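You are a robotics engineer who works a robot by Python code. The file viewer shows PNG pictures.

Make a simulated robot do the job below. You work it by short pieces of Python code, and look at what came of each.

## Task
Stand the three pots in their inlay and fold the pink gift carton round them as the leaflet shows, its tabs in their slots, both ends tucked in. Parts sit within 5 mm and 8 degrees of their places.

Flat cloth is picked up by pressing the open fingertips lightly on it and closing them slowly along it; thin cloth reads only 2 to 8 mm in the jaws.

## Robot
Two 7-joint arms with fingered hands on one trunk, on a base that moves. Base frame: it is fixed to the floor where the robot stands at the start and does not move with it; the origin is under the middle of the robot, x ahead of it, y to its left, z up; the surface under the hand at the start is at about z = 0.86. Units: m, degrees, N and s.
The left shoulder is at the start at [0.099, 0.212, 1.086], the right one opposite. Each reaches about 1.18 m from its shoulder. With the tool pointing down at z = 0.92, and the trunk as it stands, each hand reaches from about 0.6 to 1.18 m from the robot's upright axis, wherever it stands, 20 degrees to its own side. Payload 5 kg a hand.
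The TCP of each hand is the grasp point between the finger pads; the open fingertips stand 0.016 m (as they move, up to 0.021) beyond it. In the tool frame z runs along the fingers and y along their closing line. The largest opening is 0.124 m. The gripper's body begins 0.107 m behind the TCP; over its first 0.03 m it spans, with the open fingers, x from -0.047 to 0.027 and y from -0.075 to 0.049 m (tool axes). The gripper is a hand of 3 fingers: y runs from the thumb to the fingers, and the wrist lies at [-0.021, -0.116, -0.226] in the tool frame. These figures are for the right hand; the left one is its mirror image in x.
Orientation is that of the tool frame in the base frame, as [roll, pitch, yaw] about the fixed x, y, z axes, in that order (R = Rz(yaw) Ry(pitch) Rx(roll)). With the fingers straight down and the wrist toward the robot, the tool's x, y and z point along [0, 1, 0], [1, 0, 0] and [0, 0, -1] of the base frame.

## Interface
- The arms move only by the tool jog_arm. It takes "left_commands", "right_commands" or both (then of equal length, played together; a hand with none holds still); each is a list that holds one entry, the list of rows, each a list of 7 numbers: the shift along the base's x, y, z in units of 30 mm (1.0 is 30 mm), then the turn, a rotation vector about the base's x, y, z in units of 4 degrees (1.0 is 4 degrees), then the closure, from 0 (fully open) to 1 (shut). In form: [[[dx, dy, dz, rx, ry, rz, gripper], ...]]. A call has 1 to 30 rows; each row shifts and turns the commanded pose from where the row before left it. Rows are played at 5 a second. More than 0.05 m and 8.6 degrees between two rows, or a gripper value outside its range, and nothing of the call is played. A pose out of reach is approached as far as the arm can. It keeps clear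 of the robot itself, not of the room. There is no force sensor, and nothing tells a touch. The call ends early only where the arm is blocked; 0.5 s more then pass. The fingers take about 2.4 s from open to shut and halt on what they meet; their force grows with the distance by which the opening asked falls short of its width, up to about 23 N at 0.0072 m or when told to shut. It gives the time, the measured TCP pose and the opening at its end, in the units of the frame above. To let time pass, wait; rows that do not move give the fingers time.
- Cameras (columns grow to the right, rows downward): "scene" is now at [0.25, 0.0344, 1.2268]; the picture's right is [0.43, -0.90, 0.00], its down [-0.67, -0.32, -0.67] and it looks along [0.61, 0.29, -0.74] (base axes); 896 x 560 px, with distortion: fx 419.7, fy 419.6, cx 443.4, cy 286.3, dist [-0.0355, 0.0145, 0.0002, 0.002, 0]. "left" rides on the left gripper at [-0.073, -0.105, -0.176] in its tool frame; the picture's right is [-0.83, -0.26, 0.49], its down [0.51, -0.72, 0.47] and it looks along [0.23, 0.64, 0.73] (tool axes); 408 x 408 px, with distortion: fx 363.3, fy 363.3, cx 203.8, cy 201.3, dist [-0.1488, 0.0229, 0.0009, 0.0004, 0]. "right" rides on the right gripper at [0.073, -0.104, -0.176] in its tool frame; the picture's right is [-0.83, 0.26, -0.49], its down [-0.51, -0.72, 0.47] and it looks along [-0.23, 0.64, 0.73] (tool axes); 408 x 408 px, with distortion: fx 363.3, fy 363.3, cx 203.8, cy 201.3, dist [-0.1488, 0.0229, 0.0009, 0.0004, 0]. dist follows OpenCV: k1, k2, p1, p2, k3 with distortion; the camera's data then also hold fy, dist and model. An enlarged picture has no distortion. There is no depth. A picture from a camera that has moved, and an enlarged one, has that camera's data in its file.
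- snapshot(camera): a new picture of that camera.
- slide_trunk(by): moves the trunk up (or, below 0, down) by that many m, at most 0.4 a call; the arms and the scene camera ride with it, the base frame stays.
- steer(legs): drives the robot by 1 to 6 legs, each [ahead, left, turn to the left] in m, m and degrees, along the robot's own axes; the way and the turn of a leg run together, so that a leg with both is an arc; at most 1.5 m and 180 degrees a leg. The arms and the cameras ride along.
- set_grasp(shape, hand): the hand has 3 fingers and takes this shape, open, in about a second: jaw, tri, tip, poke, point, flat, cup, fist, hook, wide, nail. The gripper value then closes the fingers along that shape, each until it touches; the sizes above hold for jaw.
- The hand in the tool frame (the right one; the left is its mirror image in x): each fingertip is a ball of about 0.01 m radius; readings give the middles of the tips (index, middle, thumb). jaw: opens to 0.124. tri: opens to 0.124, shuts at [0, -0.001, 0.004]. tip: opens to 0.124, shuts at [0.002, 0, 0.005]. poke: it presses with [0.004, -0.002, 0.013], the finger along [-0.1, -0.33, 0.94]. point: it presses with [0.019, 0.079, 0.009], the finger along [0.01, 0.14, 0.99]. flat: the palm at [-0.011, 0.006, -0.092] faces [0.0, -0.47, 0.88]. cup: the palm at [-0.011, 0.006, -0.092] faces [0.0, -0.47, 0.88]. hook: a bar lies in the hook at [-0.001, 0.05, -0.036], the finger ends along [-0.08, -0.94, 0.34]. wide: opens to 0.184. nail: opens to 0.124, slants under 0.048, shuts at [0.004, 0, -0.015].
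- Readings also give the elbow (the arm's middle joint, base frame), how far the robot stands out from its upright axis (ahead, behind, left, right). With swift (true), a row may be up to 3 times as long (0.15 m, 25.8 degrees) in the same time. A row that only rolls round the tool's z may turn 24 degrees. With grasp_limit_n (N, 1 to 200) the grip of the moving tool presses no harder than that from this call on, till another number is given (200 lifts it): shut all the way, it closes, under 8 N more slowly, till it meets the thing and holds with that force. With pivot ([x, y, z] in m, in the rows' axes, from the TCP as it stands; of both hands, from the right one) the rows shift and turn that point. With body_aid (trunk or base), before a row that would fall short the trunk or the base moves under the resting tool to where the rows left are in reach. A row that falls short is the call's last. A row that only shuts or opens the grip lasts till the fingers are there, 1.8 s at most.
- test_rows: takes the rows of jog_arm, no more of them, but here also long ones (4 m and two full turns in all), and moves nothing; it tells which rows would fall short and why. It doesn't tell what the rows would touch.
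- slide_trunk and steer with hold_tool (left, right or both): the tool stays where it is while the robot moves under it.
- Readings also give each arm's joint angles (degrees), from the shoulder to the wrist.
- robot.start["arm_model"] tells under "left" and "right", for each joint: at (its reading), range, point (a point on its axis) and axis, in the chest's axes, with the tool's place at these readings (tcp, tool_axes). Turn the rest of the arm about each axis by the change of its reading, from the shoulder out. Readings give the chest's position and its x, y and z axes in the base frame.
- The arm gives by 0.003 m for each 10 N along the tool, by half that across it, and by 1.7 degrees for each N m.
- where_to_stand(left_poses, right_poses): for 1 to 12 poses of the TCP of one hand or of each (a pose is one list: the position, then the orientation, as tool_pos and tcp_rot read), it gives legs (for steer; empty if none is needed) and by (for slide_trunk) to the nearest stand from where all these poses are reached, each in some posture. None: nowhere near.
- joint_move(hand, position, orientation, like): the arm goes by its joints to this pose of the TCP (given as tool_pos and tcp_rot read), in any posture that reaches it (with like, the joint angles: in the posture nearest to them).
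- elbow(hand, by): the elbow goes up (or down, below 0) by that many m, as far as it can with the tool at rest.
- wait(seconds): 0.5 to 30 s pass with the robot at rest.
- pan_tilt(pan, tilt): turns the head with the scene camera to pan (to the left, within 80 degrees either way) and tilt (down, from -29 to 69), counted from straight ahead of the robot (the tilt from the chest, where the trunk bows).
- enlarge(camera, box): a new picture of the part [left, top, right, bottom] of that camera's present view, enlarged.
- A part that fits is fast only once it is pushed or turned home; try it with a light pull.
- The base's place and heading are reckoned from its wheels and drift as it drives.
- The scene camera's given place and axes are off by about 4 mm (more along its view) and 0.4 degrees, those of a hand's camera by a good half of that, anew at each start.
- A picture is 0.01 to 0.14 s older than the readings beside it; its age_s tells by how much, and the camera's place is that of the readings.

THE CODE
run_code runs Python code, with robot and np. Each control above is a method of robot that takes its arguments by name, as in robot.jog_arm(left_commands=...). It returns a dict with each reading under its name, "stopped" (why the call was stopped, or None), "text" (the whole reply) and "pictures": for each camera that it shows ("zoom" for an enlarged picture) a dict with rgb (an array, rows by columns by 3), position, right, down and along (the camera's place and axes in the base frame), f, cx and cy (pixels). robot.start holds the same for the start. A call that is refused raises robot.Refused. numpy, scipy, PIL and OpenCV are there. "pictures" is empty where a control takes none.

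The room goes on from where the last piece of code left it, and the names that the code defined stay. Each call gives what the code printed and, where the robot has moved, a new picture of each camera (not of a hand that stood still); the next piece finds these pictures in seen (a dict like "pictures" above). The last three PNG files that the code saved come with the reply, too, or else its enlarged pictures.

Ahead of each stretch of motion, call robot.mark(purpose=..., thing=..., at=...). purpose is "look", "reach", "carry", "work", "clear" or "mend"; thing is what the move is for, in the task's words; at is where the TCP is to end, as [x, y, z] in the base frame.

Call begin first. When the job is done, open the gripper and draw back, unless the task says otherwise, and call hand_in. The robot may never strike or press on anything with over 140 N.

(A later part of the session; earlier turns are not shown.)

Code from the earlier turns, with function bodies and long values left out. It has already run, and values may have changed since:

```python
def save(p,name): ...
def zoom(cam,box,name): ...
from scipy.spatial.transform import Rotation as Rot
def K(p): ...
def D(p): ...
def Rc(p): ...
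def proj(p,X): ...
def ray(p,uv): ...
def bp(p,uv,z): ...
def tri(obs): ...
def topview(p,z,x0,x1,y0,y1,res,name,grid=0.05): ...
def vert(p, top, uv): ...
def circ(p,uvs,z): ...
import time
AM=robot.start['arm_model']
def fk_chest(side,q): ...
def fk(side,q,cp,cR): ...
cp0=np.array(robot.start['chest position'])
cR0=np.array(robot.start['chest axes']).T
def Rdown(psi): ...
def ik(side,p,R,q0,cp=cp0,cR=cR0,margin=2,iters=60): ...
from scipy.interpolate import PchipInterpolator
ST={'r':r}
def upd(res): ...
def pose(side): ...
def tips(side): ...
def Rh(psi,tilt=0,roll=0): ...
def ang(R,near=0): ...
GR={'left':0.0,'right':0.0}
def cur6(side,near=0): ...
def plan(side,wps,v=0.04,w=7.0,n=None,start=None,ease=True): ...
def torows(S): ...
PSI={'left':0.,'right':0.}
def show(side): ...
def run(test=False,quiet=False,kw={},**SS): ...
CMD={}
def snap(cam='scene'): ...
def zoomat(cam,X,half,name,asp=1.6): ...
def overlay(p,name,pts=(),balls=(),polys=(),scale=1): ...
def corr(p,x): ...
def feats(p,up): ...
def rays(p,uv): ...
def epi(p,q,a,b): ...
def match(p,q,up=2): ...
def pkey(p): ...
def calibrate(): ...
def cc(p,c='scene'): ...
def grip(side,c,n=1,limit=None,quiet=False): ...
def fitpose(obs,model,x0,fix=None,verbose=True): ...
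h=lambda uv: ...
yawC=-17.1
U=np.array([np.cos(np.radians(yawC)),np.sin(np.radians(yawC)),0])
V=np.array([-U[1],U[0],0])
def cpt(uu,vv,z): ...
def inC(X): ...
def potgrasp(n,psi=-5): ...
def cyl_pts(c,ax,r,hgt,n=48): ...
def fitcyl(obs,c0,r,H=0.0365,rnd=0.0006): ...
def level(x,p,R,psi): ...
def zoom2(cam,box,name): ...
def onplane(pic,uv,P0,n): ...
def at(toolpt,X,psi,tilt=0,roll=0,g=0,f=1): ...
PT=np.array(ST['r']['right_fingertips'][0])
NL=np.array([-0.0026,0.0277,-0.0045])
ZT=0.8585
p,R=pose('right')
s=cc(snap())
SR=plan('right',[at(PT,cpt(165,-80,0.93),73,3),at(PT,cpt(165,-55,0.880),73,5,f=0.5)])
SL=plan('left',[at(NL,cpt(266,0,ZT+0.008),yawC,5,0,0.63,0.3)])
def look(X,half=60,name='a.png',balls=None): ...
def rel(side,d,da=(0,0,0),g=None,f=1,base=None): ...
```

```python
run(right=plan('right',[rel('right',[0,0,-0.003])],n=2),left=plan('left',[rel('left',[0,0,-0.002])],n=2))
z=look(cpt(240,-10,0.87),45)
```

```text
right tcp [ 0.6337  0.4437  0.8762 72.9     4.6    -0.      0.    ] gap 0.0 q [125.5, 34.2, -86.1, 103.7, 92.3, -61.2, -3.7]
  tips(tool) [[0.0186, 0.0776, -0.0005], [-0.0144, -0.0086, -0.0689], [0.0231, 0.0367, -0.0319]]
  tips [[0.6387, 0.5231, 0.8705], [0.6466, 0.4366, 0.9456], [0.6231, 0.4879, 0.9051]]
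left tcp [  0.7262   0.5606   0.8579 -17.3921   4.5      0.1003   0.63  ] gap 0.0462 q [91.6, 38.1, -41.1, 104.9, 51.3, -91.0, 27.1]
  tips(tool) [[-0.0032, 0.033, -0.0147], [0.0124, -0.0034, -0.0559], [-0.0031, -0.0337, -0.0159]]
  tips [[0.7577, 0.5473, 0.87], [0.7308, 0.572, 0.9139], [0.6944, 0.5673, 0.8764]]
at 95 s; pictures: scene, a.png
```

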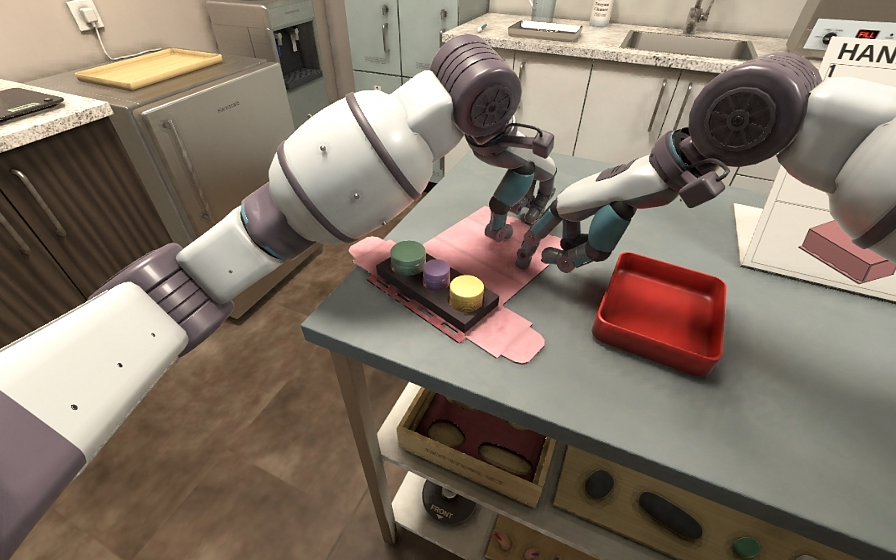

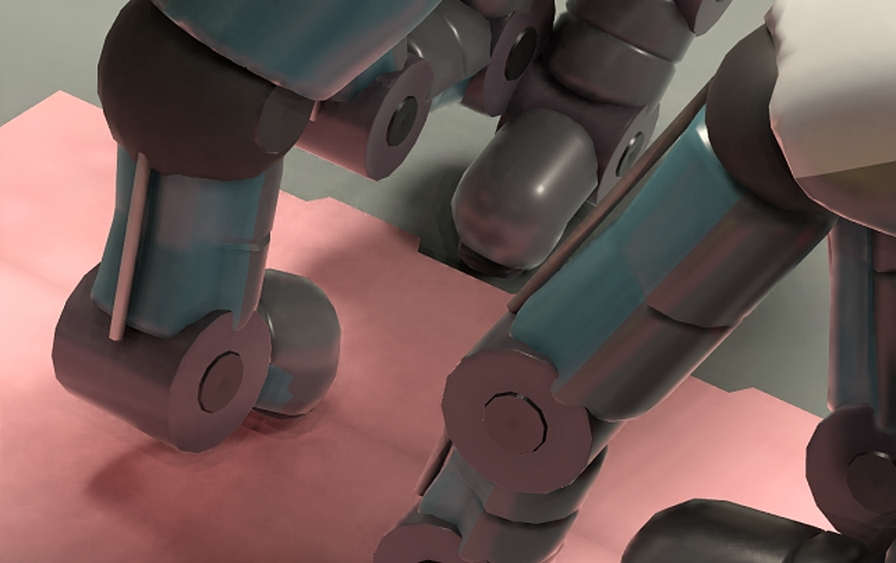

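```python
p,R=pose('left'); print(inC(p+R@NL))
run(left=plan('left',[rel('left',-0.009*U+[0,0,0.001])],n=4))
p,R=pose('left'); print(inC(p+R@NL))
z=look(cpt(240,-10,0.87),45)
ZLe=zoom2('left',[120,170,280,330],'b.png')
```

```text
[265.8   0.4 860.2]
left tcp [  0.7182   0.5607   0.8584 -17.4      4.4     -0.       0.63  ] gap 0.0474 q [91.1, 38.7, -40.7, 106.2, 51.5, -91.3, 27.7]
  tips(tool) [[-0.003, 0.0347, -0.0149], [0.0124, -0.0034, -0.0559], [-0.0031, -0.0337, -0.0159]]
  tips [[0.7514, 0.5471, 0.8706], [0.7228, 0.5723, 0.9144], [0.6864, 0.5674, 0.8768]]
[258.1  -1.9 860.8]
at 96 s; pictures: scene, right, left, a.png, b.png
```

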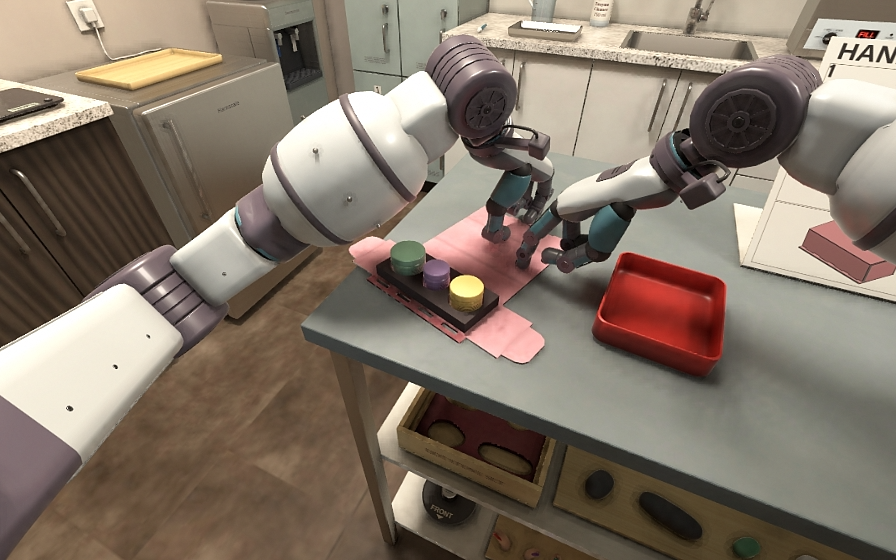

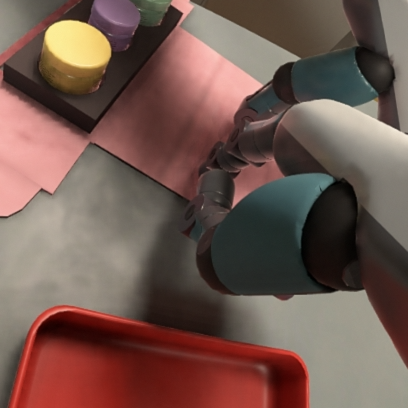

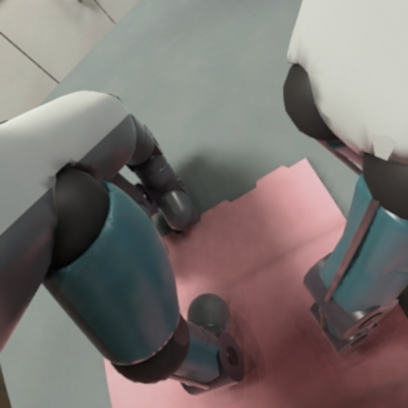

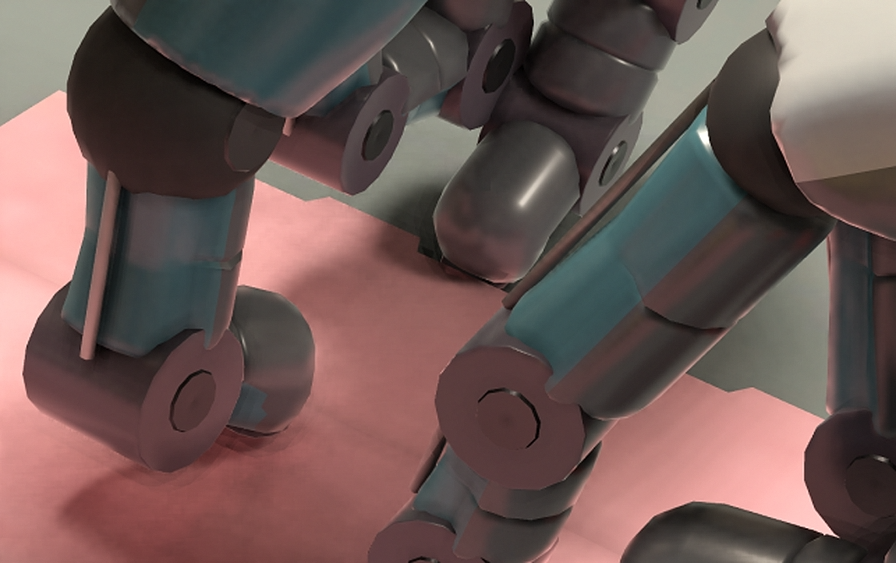

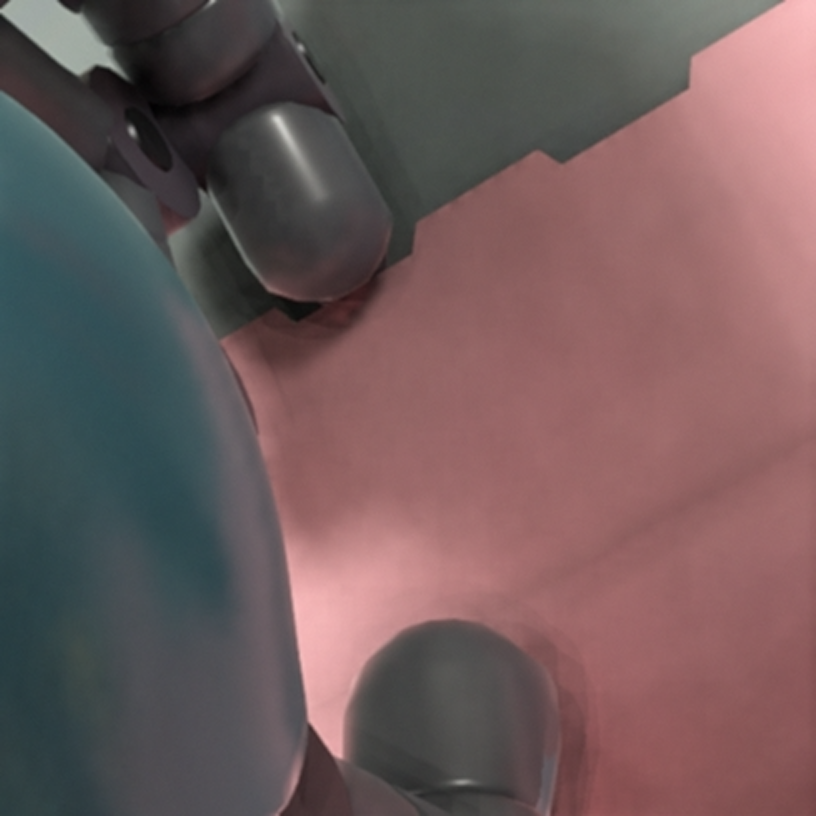

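```python
CMD['left']=np.array(at(NL,cpt(266,0,ZT+0.008),yawC,5,0,0.63)[:7]); CMD['left'][:3]+=-0.010*U+[0,0,-0.0105]
CMD['right']=np.array(at(PT,cpt(165,-55,0.880),73,5)[:7]); CMD['right'][:3]+=[0,0,-0.009]
def go(side,wps,**k): return plan(side,wps,start=CMD[side],**k)
def relc(side,d,da=(0,0,0),g=None,f=1): return rel(side,d,da,g,f,base=CMD[side])
def cpos(side,tp): c=CMD[side]; return c[:3]+Rh(*c[3:6])@np.array(tp)
print(inC(cpos('left',NL)))
def arc3(th,r,vv=0,u0=212,z0=0.860): return cpt(u0+r*np.cos(np.radians(th)),vv,z0+r/1000*np.sin(np.radians(th)))
S=go('left',[at(NL,arc3(t,44),yawC,5,0,0.63) for t in (3,10,17,25)],v=0.005)
run(left=S)
p,R=pose('left'); print(inC(p+R@NL))
z=look(cpt(230,-10,0.87),60)
ZLe=zoom2('left',[120,170,280,330],'b.png')
```

```text
[256.  -0. 856.]
left tcp [  0.7121   0.5636   0.8783 -17.4829   4.9      0.2007   0.63  ] gap 0.0455 q [92.7, 38.8, -40.0, 106.8, 52.9, -93.8, 27.9]
  tips(tool) [[-0.003, 0.0332, -0.014], [0.0124, -0.0034, -0.0559], [-0.0031, -0.0337, -0.0159]]
  tips [[0.7439, 0.5504, 0.8894], [0.7171, 0.5748, 0.9343], [0.6804, 0.5703, 0.897]]
[251.4  -0.9 880.4]
at 98 s; pictures: scene, left, a.png, b.png
```

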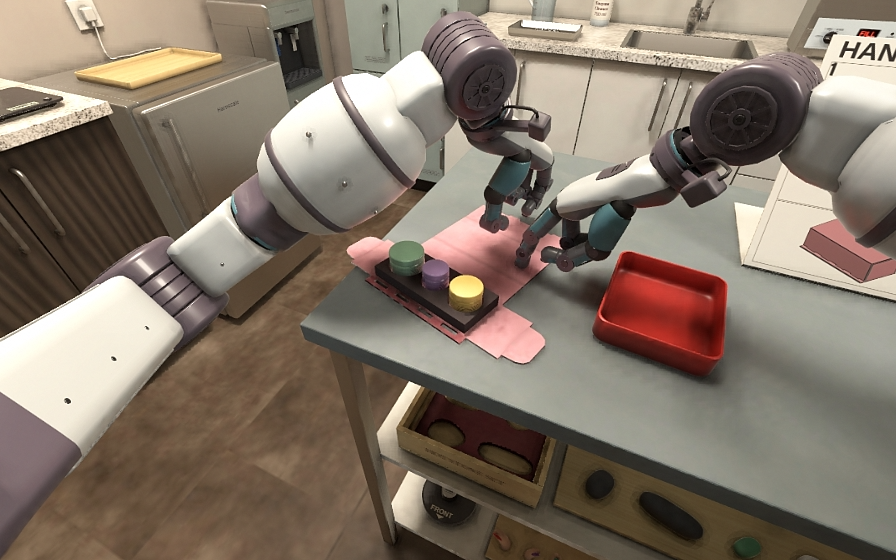

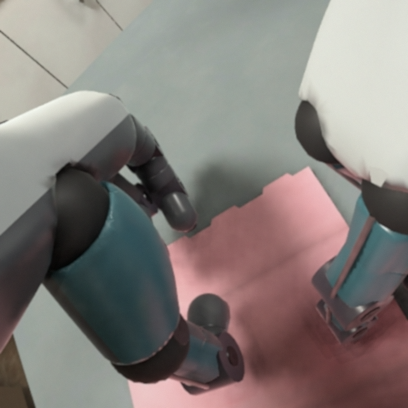

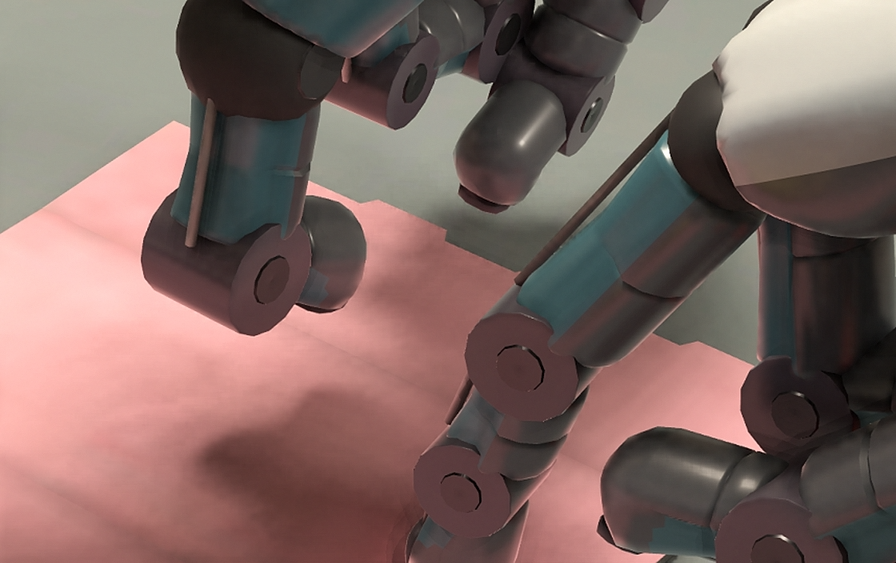

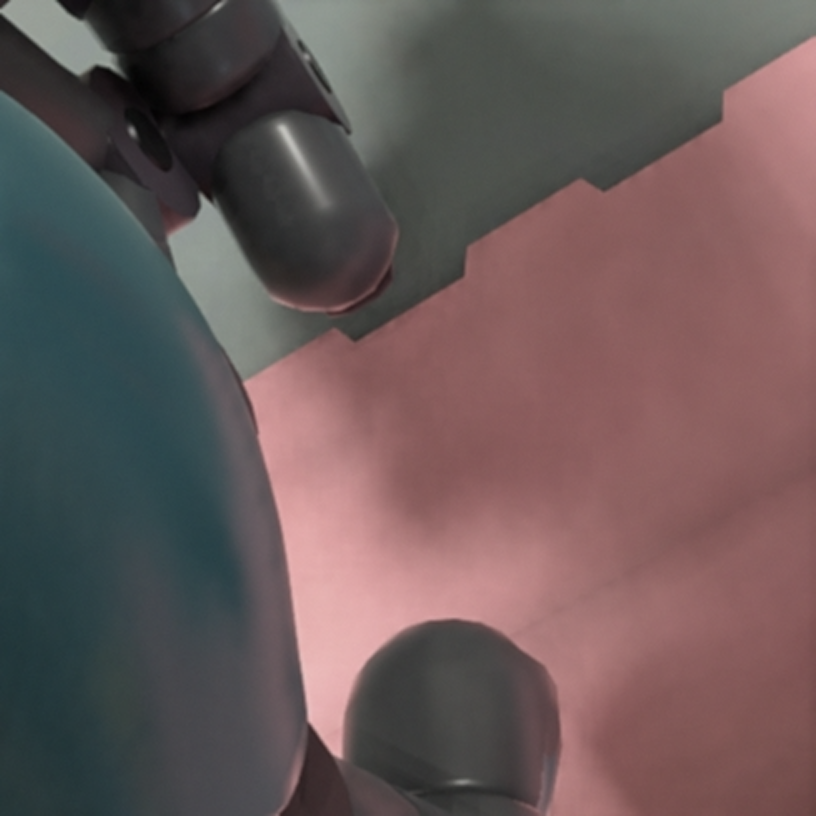

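```python
zl=cc(ZLe,'left')
print(inC(tri([(z,(444,229)),(zl,h((335,327)))])[0]))
print('endL',inC(bp(z,(174,121),0.861)))
Za=zoom('scene',[340,225,560,363],'a.png')
ZRa=zoom2('right',[0,0,230,230],'b.png')
show('right')
```

```text
[261.2  12.2 862. ]
endL [257.9  84.7 861. ]
right tcp [ 0.6335  0.4442  0.8757 73.2     4.3     0.      0.    ] gap 0.1192 q [126.3, 34.3, -86.9, 103.8, 93.1, -60.5, -4.1]
  tips(tool) [[0.0187, 0.0771, 0.0006], [-0.0144, -0.0086, -0.0689], [0.0231, 0.0367, -0.0319]]
  tips [[0.6378, 0.5232, 0.8693], [0.6463, 0.4368, 0.9451], [0.6227, 0.4882, 0.9048]]
at 98 s; pictures: a.png, b.png
```

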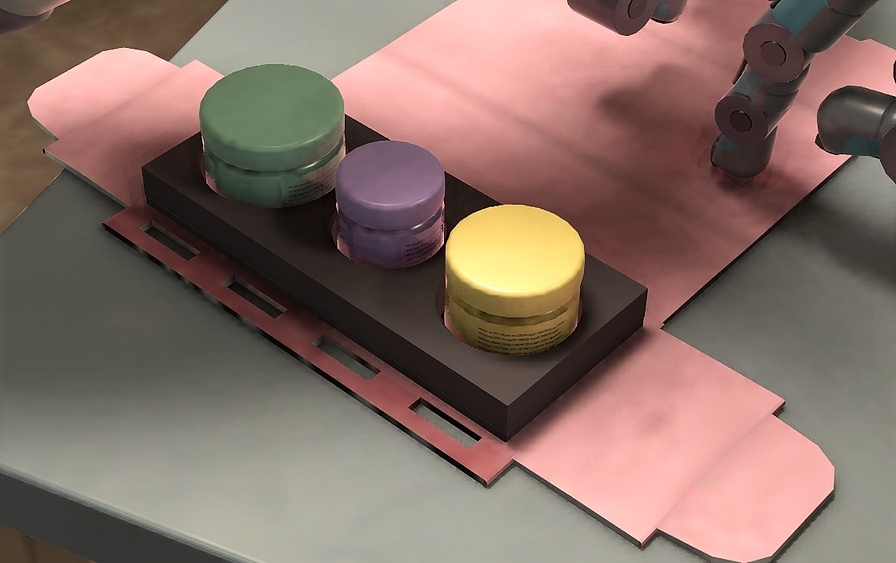

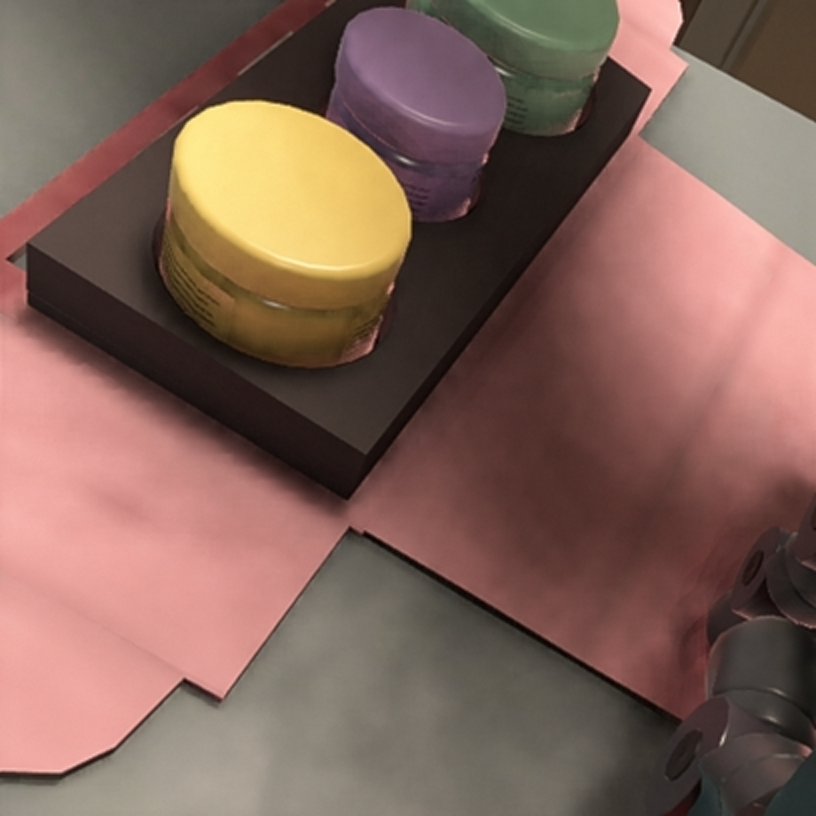

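```python
robot.mark(purpose='mend',thing='pink gift carton',at=list(cpt(235,0,0.865)))
run(right=go('right',[relc('right',[0,0,-0.005])],n=2),kw={'grasp_limit_n':200})
BL=np.array([-0.0031,0.0335,-0.0147])   # left index ball centre, nail shape at 0.63
S=go('left',[at(BL,cpt(268,1,0.880),yawC,9,0,0.63),at(BL,cpt(268,1,0.8675),yawC,11,0,0.63,0.5)],v=0.01)
run(left=S)
grip('left',0.80,limit=4); CMD['left'][6]=0.8
print(inC(tips('left')[0]))
z=look(cpt(240,-10,0.87),45)
ZLe=zoom2('left',[120,170,280,330],'b.png')
```

```text
right tcp [ 0.6333  0.4449  0.8751 73.2     3.7     0.      0.    ] gap 0.1192 q [125.9, 34.6, -86.7, 103.9, 93.0, -59.9, -4.3]
  tips(tool) [[0.0185, 0.0788, 0.0], [-0.0144, -0.0086, -0.0689], [0.0231, 0.0367, -0.0319]]
  tips [[0.6383, 0.5255, 0.87], [0.6459, 0.4368, 0.9444], [0.6224, 0.4886, 0.9046]]
left tcp [  0.7211   0.5627   0.8628 -17.1     10.8      0.       0.63  ] gap 0.0458 q [94.3, 36.4, -41.8, 101.5, 54.2, -96.9, 26.7]
  tips(tool) [[-0.003, 0.0332, -0.014], [0.0124, -0.0034, -0.0559], [-0.0031, -0.0337, -0.0159]]
  tips [[0.7539, 0.5495, 0.8703], [0.7316, 0.5725, 0.9183], [0.6914, 0.5686, 0.8847]]
left tcp [  0.7217   0.5615   0.8615 -17.1     10.8      0.       0.8   ] gap 0.0357 q [94.4, 36.4, -41.9, 101.4, 54.2, -96.9, 26.6]
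  tips(tool) [[-0.0041, 0.0289, -0.0145], [0.0131, -0.0033, -0.0659], [-0.0028, -0.0257, -0.0178]]
  tips [[0.7502, 0.5484, 0.8703], [0.7343, 0.5713, 0.9269], [0.6999, 0.5653, 0.8838]]
[264.4  -1.4 870.3]
at 106 s; pictures: scene, left, a.png, b.png
```

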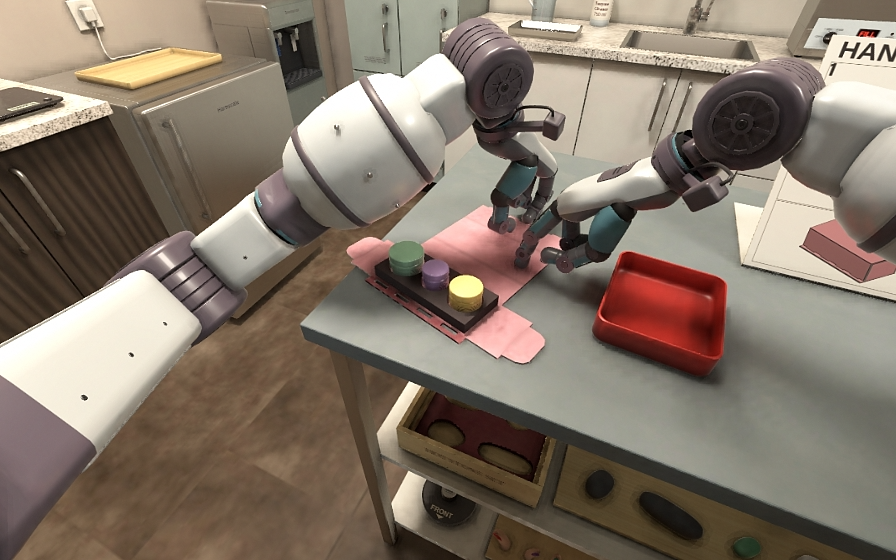

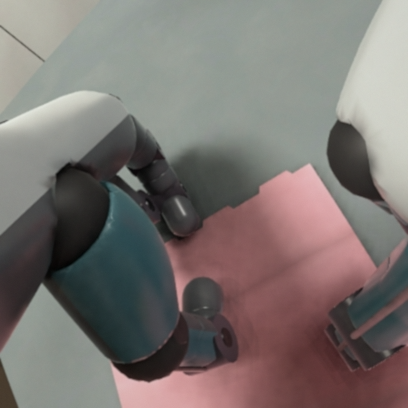

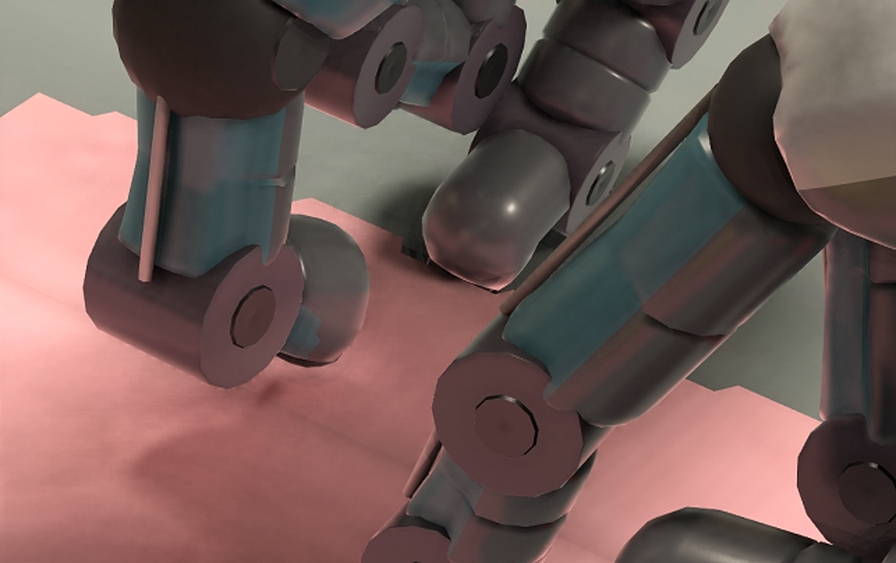

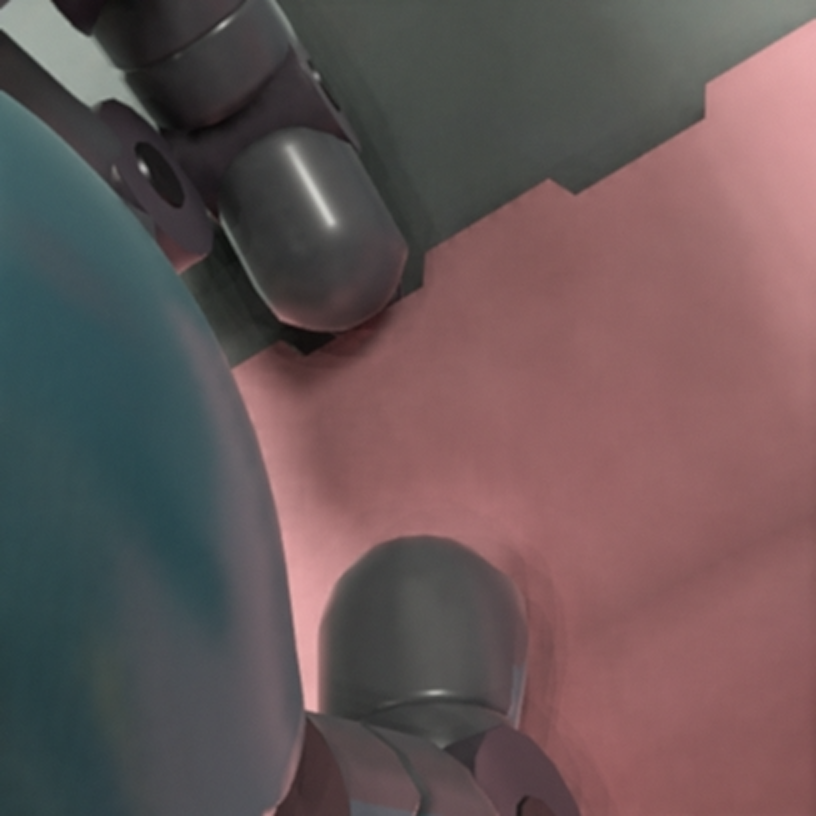

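```python
robot.mark(purpose='work',thing='pink gift carton',at=list(cpt(200,0,0.91)))
run(left=go('left',[relc('left',[0,0,0.011]-0.0007*U)],n=4))
print(inC(tips('left')[0]))
z=look(cpt(240,-10,0.87),45)
ZLe=zoom2('left',[120,170,280,330],'b.png')
```

```text
left tcp [  0.7207   0.5635   0.8717 -17.1     10.9      0.       0.8   ] gap 0.0261 q [95.1, 36.3, -41.5, 101.5, 54.7, -97.9, 26.7]
  tips(tool) [[-0.0055, 0.0226, -0.0152], [0.0133, -0.0045, -0.0591], [-0.003, -0.0231, -0.0175]]
  tips [[0.743, 0.5509, 0.8824], [0.7311, 0.5742, 0.9306], [0.7013, 0.5663, 0.8933]]
[256.8  -1.2 882.4]
at 108 s; pictures: scene, left, a.png, b.png
```

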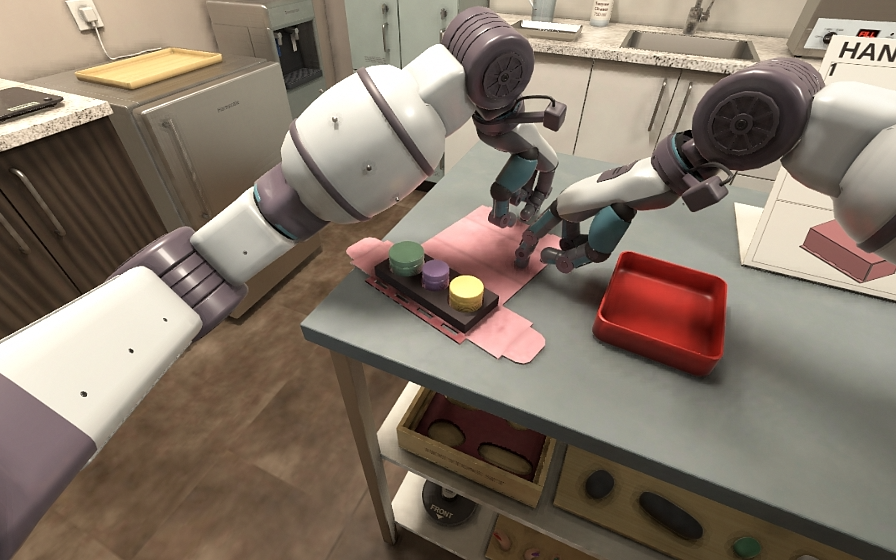

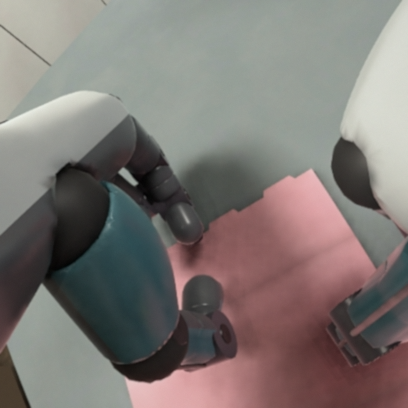

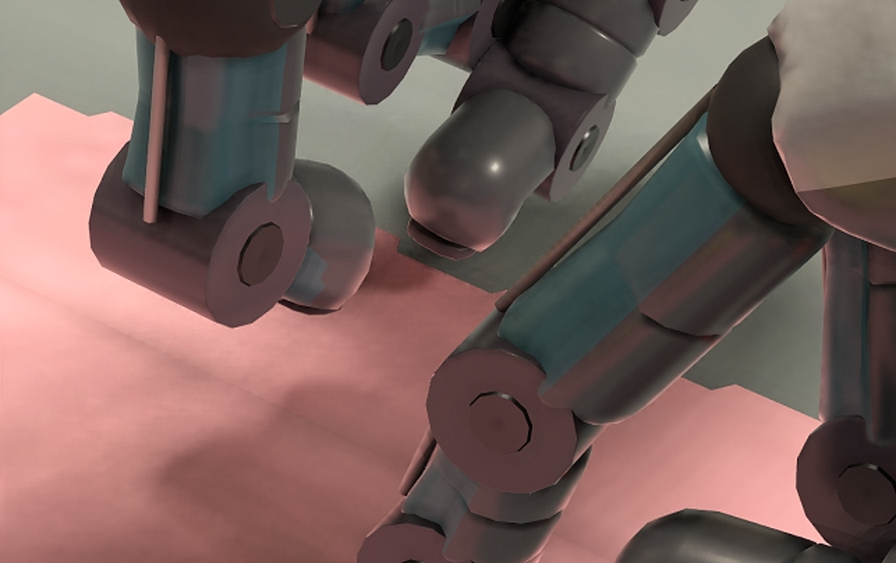

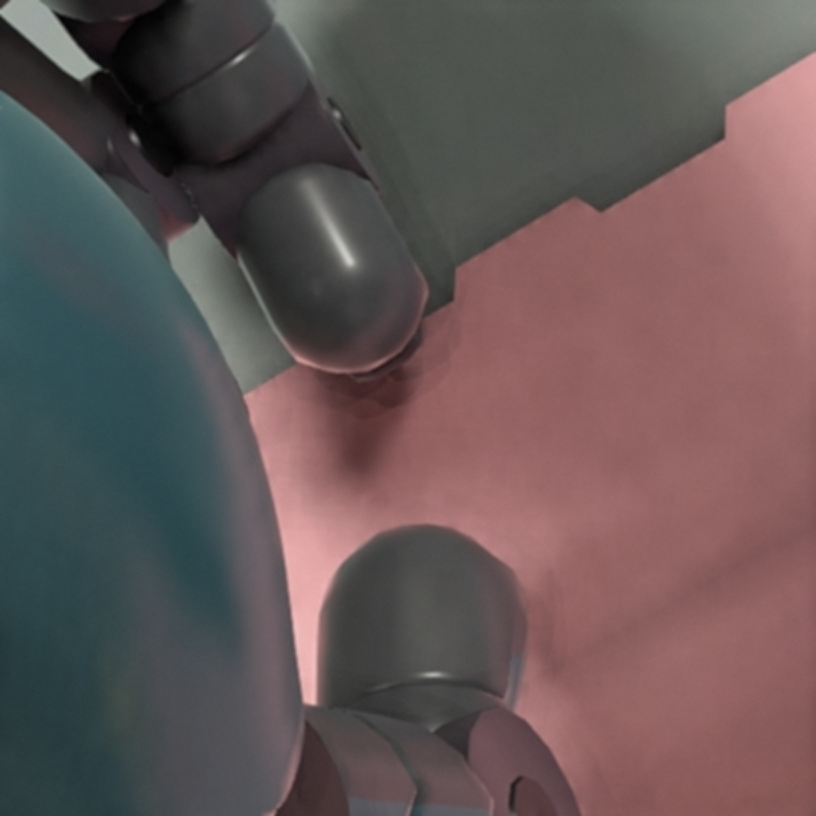

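```python
Zup=np.array([0,0,1.])
L1,L2,L3=48.5,77.0,47.0
def frame(yaw): a=np.radians(yaw); return np.array([np.cos(a),np.sin(a),0]),np.array([-np.sin(a),np.cos(a),0])
def wallpose(O_,yaw,t1,t2,t3,case=1,beta=0,s=20,vv=79.5,z0=0.8615):
    U_,V_=frame(yaw); dd=lambda t:np.cos(np.radians(t))*U_+np.sin(np.radians(t))*Zup
    H3=O_+0.086*U_+z0*Zup+L1/1000*dd(t1)+L2/1000*dd(t1+t2); th=t1+t2+t3; d=dd(th); n=dd(th-90)
    p=H3+s/1000*d+0.0015*n+vv/1000*V_
    z_=-V_*np.cos(np.radians(beta))+d*np.sin(np.radians(beta)); y_=case*n; return p,np.c_[np.cross(y_,z_),y_,z_]
PATH=[(0,0,t) for t in range(0,90,15)]+[(0,t,85) for t in range(5,116,15)]+[(t,110-t*0.27,85) for t in range(15,91,15)]+[(90,90,90)]
def chest_at(bx,by,bh,dz=0):
    Rb=Rot.from_euler('z',bh,degrees=True).as_matrix(); return np.array([bx,by,dz])+Rb@cp0,Rb@cR0
def margin(side,q):
    lim=np.array(AM[side]['range']); return np.minimum(q-lim[:,0],lim[:,1]-q).min()
def tabledist(X):
    d=np.array([max(0.42-X[0],0,X[0]-1.03),max(X[1]-0.74,0),max(X[2]-0.86,0)]); return np.linalg.norm(d)
def trypath(side,poses,cp,cR,seeds):
    best=None
    for q in seeds:
        q,e=ik(side,*poses[0],q,cp,cR,margin=4)
        if e>1e-3: continue
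        Q=[q]; ok=True; cl=9
        for P_ in poses[1:]:
            q2,e=ik(side,*P_,q,cp,cR,margin=4,iters=25)
            if e>1e-3 or np.abs(q2-q).max()>45: ok=False; break
            q=q2; Q.append(q); PP=fk(side,q,cp,cR)[2]
            cl=min(cl,tabledist(PP[5])-0.06,tabledist(PP[3])-0.07,tabledist((PP[3]+PP[5])/2)-0.09)
        sc=(len(Q),min(margin(side,x) for x in Q),cl)
        if best is None or sc>best[0]: best=(sc,np.array(Q))
    return best
rng=np.random.default_rng(0)
def seeds(side,n=6):
    out=[]
    for q7 in (-150,-60,60,150):
        for q5 in (-60,60,130):
            out.append(np.array([80,50,-30,100,q5,-60,q7]))
    return out
t0=time.time()
for yaw,cy in [(0,0.682),(25,0.62),(45,0.60)]:
    U_,V_=frame(yaw); O_=np.array([0.545,cy,0])-0.048*U_
    for case in (1,-1):
        poses=[wallpose(O_,yaw,*t,case=case,beta=10) for t in PATH]
        for st in [(-0.08,0.39,0),(-0.2,0.6,0),(-0.2,0.9,-15),(-0.1,1.15,-35)]:
            b=trypath('left',poses,*chest_at(*st),seeds('left'))
            print(yaw,case,st,len(PATH),None if b is None else (np.round(b[0],2),b[1][0].round(0),b[1][-1].round(0)))
print(time.time()-t0)
```

```text
0 1 (-0.08, 0.39, 0) 21 (array([14.  ,  4.  ,  0.04]), array([ 88.,  62., -46.,  78., 122., -78., 105.]), array([  67.,   27.,   11.,   70.,  153., -111.,  -70.]))
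0 1 (-0.2, 0.6, 0) 21 (array([21. ,  4. ,  0.1]), array([100.,  42., -57.,  70., 114., -70., 115.]), array([  82.,   37.,  -30.,   80.,  138., -111., -158.]))
0 1 (-0.2, 0.9, -15) 21 (array([21.  , 32.25,  0.18]), array([100.,  44., -63.,  84., 102., -52., 140.]), array([ 88.,  43., -49.,  92., -38.,  78.,  20.]))
0 1 (-0.1, 1.15, -35) 21 (array([21.  , 23.2 ,  0.18]), array([ 68.,  10.,   2., 101.,  45., -89., 149.]), array([ 79.,  47., -43., 107., -50.,  54.,  32.]))
0 -1 (-0.08, 0.39, 0) 21 (array([2.  , 9.34, 0.08]), array([ 74.,  37., -17.,  51., -14.,  93.,  88.]), array([ 80.,  34., -17.,  42., -16., 106.,  77.]))
0 -1 (-0.2, 0.6, 0) 21 (array([2.  , 6.02, 0.12]), array([  98.,   28.,  -72.,   36., -158.,  -88., -114.]), array([ 103.,   15.,  -77.,    9., -156., -109., -121.]))
0 -1 (-0.2, 0.9, -15) 21 (array([21.  ,  5.44,  0.19]), array([ 95.,  35., -76.,  59.,  35.,  66.,  44.]), array([  63.,   51.,  -39.,  126., -158.,   28.,  -61.]))
0 -1 (-0.1, 1.15, -35) 21 (array([18.  ,  9.52,  0.19]), array([ 61.,   2.,  13.,  80., -59.,  56.,  83.]), array([  71.,   43.,  -39.,  132., -154.,   66.,  -32.]))
25 1 (-0.08, 0.39, 0) 21 (array([21.  ,  5.4 ,  0.01]), array([ 72.,  79., -42., 104., 119., -46., 129.]), array([  47.,   32.,   20.,  111.,  128., -110., -136.]))
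25 1 (-0.2, 0.6, 0) 21 (array([21.  , 24.73,  0.11]), array([ 68.,  17.,  -0.,  99.,  58., -90., 143.]), array([ 91.,  58., -61., 106., -29.,  60.,  14.]))
25 1 (-0.2, 0.9, -15) 21 (array([21.  , 18.81,  0.11]), array([ 65.,   2.,   1., 107.,  33., -90., 153.]), array([ 73.,  37., -37., 112., -70.,  51.,  47.]))
25 1 (-0.1, 1.15, -35) 21 (array([21.  ,  7.98,  0.11]), array([ 60.,  -5.,   1., 116.,  12., -89., 164.]), array([  63.,   24.,  -27.,  118., -108.,   50.,   72.]))
25 -1 (-0.08, 0.39, 0) 21 (array([19.  ,  4.  ,  0.13]), array([ 67.,  65., -51.,  82.,  35.,  69.,  43.]), array([  42.,  113.,  -41.,  140.,  -69.,  -23., -105.]))
25 -1 (-0.2, 0.6, 0) 21 (array([21.  ,  4.83,  0.12]), array([ 62.,  10.,   6.,  77., -48.,  60.,  85.]), array([  42.,   34.,  -16.,  136., -159.,   44.,  -78.]))
25 -1 (-0.2, 0.9, -15) 21 (array([17.  , 10.75,  0.16]), array([ 60.,  25., -24.,  88.,   2.,  32.,  38.]), array([  99.,   45.,  -69.,  130., -153.,   67.,    1.]))
25 -1 (-0.1, 1.15, -35) 21 (array([21.  ,  7.4 ,  0.12]), array([  47.,    7.,   -4.,  100.,  155.,  -21., -140.]), array([ 124.,   23., -112.,  123.,   -1., -107., -165.]))
45 1 (-0.08, 0.39, 0) 21 (array([21.  , 15.32,  0.06]), array([ 40.,  32.,  24., 122.,  67., -87., 155.]), array([ 12.,  71.,  16., 128., -32.,  53.,  16.]))
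45 1 (-0.2, 0.6, 0) 21 (array([21.  , 15.38,  0.06]), array([ 58.,   7.,   6., 117.,  37., -93., 157.]), array([ 62.,  45., -28., 122., -70.,  48.,  49.]))
45 1 (-0.2, 0.9, -15) 21 (array([21.  ,  6.91,  0.06]), array([ 56.,  -8.,  -2., 121.,   8., -91., 165.]), array([  92.,   44.,  -68.,  123., -126.,   18.,  110.]))
45 1 (-0.1, 1.15, -35) 21 (array([6.  , 4.77, 0.06]), array([  61.,   13.,  -26.,  124.,   -1.,  -93., -151.]), array([  88.,   32.,  -77.,  116.,  -33., -106., -167.]))
45 -1 (-0.08, 0.39, 0) 21 (array([14.  ,  7.08,  0.15]), array([ 27.,  48.,   3., 101.,  15.,  45.,  42.]), array([ 14.,  67.,  28., 137., -94.,  57., -28.]))
45 -1 (-0.2, 0.6, 0) 21 (array([17.  ,  4.07,  0.15]), array([ 48.,  28., -13.,  98.,  -2.,  30.,  41.]), array([  86.,   52.,  -56.,  140., -155.,   74.,   -1.]))
45 -1 (-0.2, 0.9, -15) 21 (array([21.  ,  8.87,  0.15]), array([ 71.,  45., -61., 105., -96., -51., 137.]), array([ 147.,    2., -134.,  125., -155.,  106.,   48.]))
45 -1 (-0.1, 1.15, -35) 21 (array([21.  ,  7.2 ,  0.15]), array([ 58.,  35., -48., 110., -91., -55., 110.]), array([ 149.,   -9., -134.,  108.,   50., -107., -127.]))
40.112271308898926
at 108 s; pictures: none, as the robot has not moved
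```

```python
from scipy.spatial.transform import Slerp
C={s:[CMD[s][:3].copy(),Rh(*CMD[s][3:6]),float(CMD[s][6])] for s in ('left','right')}   # commanded p,R,grip
def sync(side): p,R=pose(side); C[side]=[p,R,C[side][2]]
def path(side,wps,v=0.04,w=7.0,n=None,ease=True,gr=0.12):
    """wps: (p,R,g[,f]); smooth through the points"""
    P=np.array([C[side][0]]+[np.array(x[0],float) for x in wps]); Rs=Rot.from_matrix([C[side][1]]+[x[1] for x in wps]); G=np.array([C[side][2]]+[x[2] for x in wps],float)
    f=[x[3] if len(x)>3 else 1 for x in wps]
    d=[max(np.linalg.norm(P[i+1]-P[i])/v,np.degrees((Rs[i+1]*Rs[i].inv()).magnitude())/w,abs(G[i+1]-G[i])/gr,0.2)/f[i] for i in range(len(wps))]
    t=np.r_[0,np.cumsum(d)]; T=t[-1]; sp=PchipInterpolator(t,np.c_[P,G]); sl=Slerp(t,Rs)
    N=n or int(np.ceil(T+(2 if ease else 0)))
    while True:
        wts=np.ones(N)
        if ease and N>=3: wts[0]=wts[-1]=0.4
        if ease and N>=6: wts[0]=wts[-1]=0.3; wts[1]=wts[-2]=0.7
        tt=np.clip(np.r_[0,np.cumsum(wts)/wts.sum()*T],0,T); A=sp(tt); RR=sl(tt).as_matrix()
        S=[[A[i,:3],RR[i],float(np.clip(A[i,3],0,1))] for i in range(N+1)]; rw=rows_of(S)
        if n or (np.linalg.norm(rw[:,:3],axis=1).max()<1.62 and np.linalg.norm(rw[:,3:6],axis=1).max()<2.1): return S
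        N+=1
def rows_of(S):
    return np.array([np.r_[(b[0]-a[0])/0.03,Rot.from_matrix(b[1]@a[1].T).as_rotvec(degrees=True)/4,b[2]] for a,b in zip(S[:-1],S[1:])])
def status(side):
    r=ST['r']; p,R=pose(side)
    print(side,'tcp',p,'err mm',((p-C[side][0])*1000).round(1),'deg',Rot.from_matrix(R@C[side][1].T).as_rotvec(degrees=True).round(1),'gap',r[side+'_finger_gap'],'q',r[side+'_joint angles'])
    print('   tips tool',r[side+'_fingertips'],'carton',[inC(x).tolist() for x in tips(side)])
def play(test=False,quiet=False,kw={},**SS):
    N=max(len(S) for S in SS.values())-1; SS={s:S+[S[-1]]*(N+1-len(S)) for s,S in SS.items()}
    if test:
        k=int(np.ceil(N/30)); idx=sorted(set(list(range(0,N+1,k))+[N]))
        print(N,'rows:',robot.test_rows(**{s+'_commands':[rows_of([S[i] for i in idx]).tolist()] for s,S in SS.items()})['text']); return
    for i in range(0,N,30):
        res=upd(robot.jog_arm(**{s+'_commands':[rows_of(S[i:i+31]).tolist()] for s,S in SS.items()},**kw))
        for s,S in SS.items(): C[s]=list(S[min(i+30,N)])
        if res.get('stopped'): print(res['text']); break
    if not quiet:
        for s in SS: status(s)
    return res
def mv(side,d=(0,0,0),rv=(0,0,0),g=None,f=1,about=None):
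    p,R,g0=C[side]; Q=Rot.from_rotvec(rv,degrees=True).as_matrix()
    if about is not None: p=np.array(about)+Q@(p-np.array(about))
    return (p+np.array(d),Q@R,g0 if g is None else g,f)
def tp(toolpt,X,R,g,f=1): return (np.array(X)-R@np.array(toolpt),R,g,f)
def Ryz(y,z): y=np.array(y,float); z=np.array(z,float); z/=np.linalg.norm(z); y-=z*(y@z); y/=np.linalg.norm(y); return np.c_[np.cross(y,z),y,z]
STAND=(-0.13,1.05,-30)
bx,by,bh=ST['r']['robot x, y, heading']
def to_now(p,R):   # a pose wanted after the drive -> where it is before the drive
    Q=Rot.from_euler('z',bh-STAND[2],degrees=True).as_matrix(); return np.array([bx,by,0])+Q@(np.array(p)-[STAND[0],STAND[1],0]),Q@R
Rp=Ryz([0,0,-1],-V)
pl,Rl=to_now([0.615,0.87,1.0],Rp); pr,Rr=to_now([0.47,0.47,1.0],Rh(30,5)); print(pl,pr)
SL=path('left',[mv('left',[0,0,0.05],g=0.6),(pl,Rl,0.6)])
SR=path('right',[mv('right',[0,-0.01,0.05]),(pr,Rr,0)])
play(test=True,left=SL,right=SR)
for st in [STAND]:
    U_,V_=frame(0); O_=np.array([0.545,0.682,0])-0.048*U_
    for beta in (0,10):
        b=trypath('left',[wallpose(O_,0,*t,beta=beta) for t in PATH],*chest_at(*st),[np.array([100,44,-63,84,102,-52,140.])]); print(b[0]); print(b[1].round(0))
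```

```text
[0.6564 0.6115 1.    ] [0.7316 0.1927 1.    ]
23 rows: every row is in reach
left fingertips at the last pose, as now bent (base frame): [[0.658, 0.627, 0.979], [0.631, 0.666, 1.004], [0.656, 0.629, 1.024]]
right fingertips at the last pose, as now bent (base frame): [[0.755, 0.271, 0.993], [0.744, 0.185, 1.068], [0.732, 0.24, 1.028]]
(21, np.float64(20.261279681059733), np.float64(0.18697033762425624))
[[ 97.  54. -62.  93. 102. -48. 144.]
 [ 96.  56. -63.  98.  88. -40. 144.]
 [ 95.  58. -64. 102.  72. -34. 147.]
 [ 90.  57. -61. 105.  52. -30. 151.]
 [ 82.  56. -54. 107.  32. -27. 152.]
 [ 73.  52. -45. 107.  15. -23. 149.]
 [ 66.  47. -36. 107.   2. -18. 142.]
 [ 61.  42. -29. 106.  -9. -11. 135.]
 [ 57.  37. -22. 105. -18.  -1. 127.]
 [ 55.  31. -16. 104. -26.  10. 118.]
 [ 54.  27. -12. 102. -31.  21. 108.]
 [ 54.  23.  -8. 101. -34.  33.  98.]
 [ 55.  21.  -6.  99. -37.  44.  88.]
 [ 55.  21.  -6.  98. -39.  54.  77.]
 [ 57.  21.  -6.  98. -41.  60.  71.]
 [ 58.  22.  -6.  98. -43.  65.  64.]
 [ 58.  23.  -7.  99. -46.  69.  58.]
 [ 59.  25.  -8. 101. -49.  72.  51.]
 [ 59.  26.  -9. 103. -52.  75.  44.]
 [ 59.  28. -11. 105. -57.  77.  37.]
 [ 60.  29. -12. 105. -60.  78.  31.]]
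(21, np.float64(4.944682674701141), np.float64(0.17983431858760218))
[[ 98.  56. -65. 100.  88. -41. 164.]
 [ 96.  57. -65. 104.  70. -35. 167.]
 [ 85.  55. -54. 107.  51. -35. 166.]
 [ 77.  53. -47. 108.  34. -32. 164.]
 [ 69.  49. -39. 108.  19. -27. 159.]
 [ 62.  43. -32. 106.   7. -19. 151.]
 [ 58.  38. -26. 104.  -3. -10. 142.]
 [ 56.  34. -21. 102. -10.   0. 134.]
 [ 56.  30. -17. 100. -16.  11. 125.]
 [ 56.  27. -14.  97. -20.  22. 116.]
 [ 57.  26. -12.  95. -24.  33. 107.]
 [ 58.  25. -11.  94. -27.  44.  98.]
 [ 59.  24. -10.  93. -30.  53.  89.]
 [ 61.  25. -11.  92. -34.  61.  80.]
 [ 62.  26. -11.  93. -37.  66.  74.]
 [ 63.  27. -12.  94. -40.  69.  69.]
 [ 64.  29. -13.  96. -44.  72.  63.]
 [ 64.  30. -14.  99. -48.  74.  57.]
 [ 64.  32. -15. 102. -52.  75.  51.]
 [ 64.  33. -17. 105. -57.  76.  44.]
 [ 65.  35. -18. 106. -61.  77.  39.]]
at 108 s; pictures: scene
```

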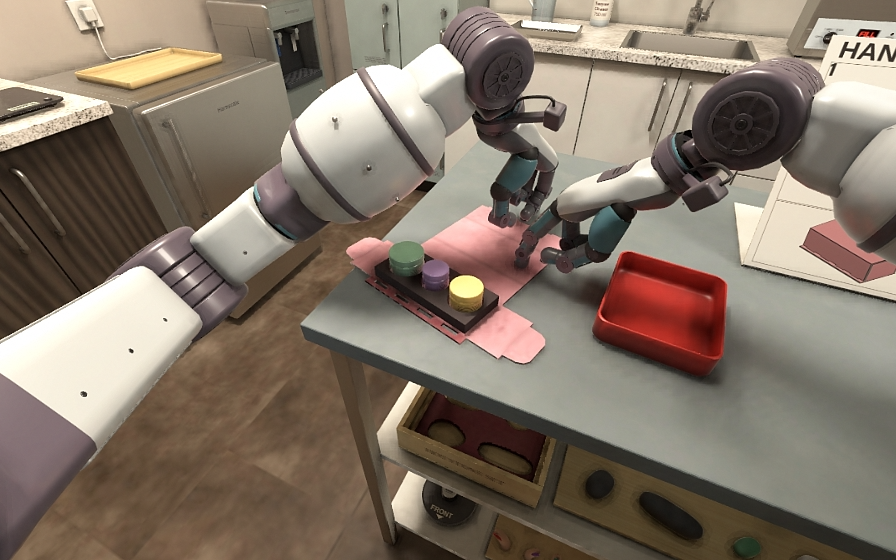

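```python
robot.mark(purpose='clear',thing='pink gift carton',at=list(pl))
SL=path('left',[mv('left',[0,0,0.05],g=0.6),(pl,Rl,0.6)])
SR=path('right',[mv('right',[0,-0.01,0.05]),([0.60,0.20,1.0],Rh(60,5),0)])
play(left=SL,right=SR)
robot.mark(purpose='look',thing='floor beside the table',at=list(pl))
res=upd(robot.pan_tilt(pan=80,tilt=45))
s=snap(); 
cir=[[STAND[0]+0.35*np.cos(a),STAND[1]+0.35*np.sin(a),0] for a in np.linspace(0,2*np.pi,40)]
overlay(s,'a.png',polys=[cir]); print(res['stands out'])
```

```text
left tcp [0.6553 0.6115 1.0017] err mm [-1.1  0.   1.7] deg [-0.1 -0.2 -0.1] gap 0.049 q [80.4, 57.9, -24.8, 107.1, 108.8, -77.8, 140.1]
   tips tool [[-0.0026, 0.0352, -0.0124], [0.0136, -0.0042, -0.0557], [-0.0029, -0.0368, -0.0156]] carton [[151.3, 43.0, 966.5], [115.5, 72.4, 1005.8], [149.7, 45.9, 1038.5]]
right tcp [0.6    0.2021 0.9986] err mm [ 0.   2.1 -1.4] deg [0.1 0.2 0.1] gap 0.0001 q [133.6, 60.2, -80.3, 112.0, 103.6, -71.8, -6.9]
   tips tool [[0.0192, 0.077, 0.0001], [-0.0144, -0.0086, -0.0689], [0.0231, 0.0367, -0.0319]] carton [[220.9, -297.6, 991.9], [236.3, -382.4, 1067.9], [208.9, -333.2, 1027.3]]
[0.779, 0.297, 0.704, 0.694]
at 116 s; pictures: scene, right, left, a.png
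```

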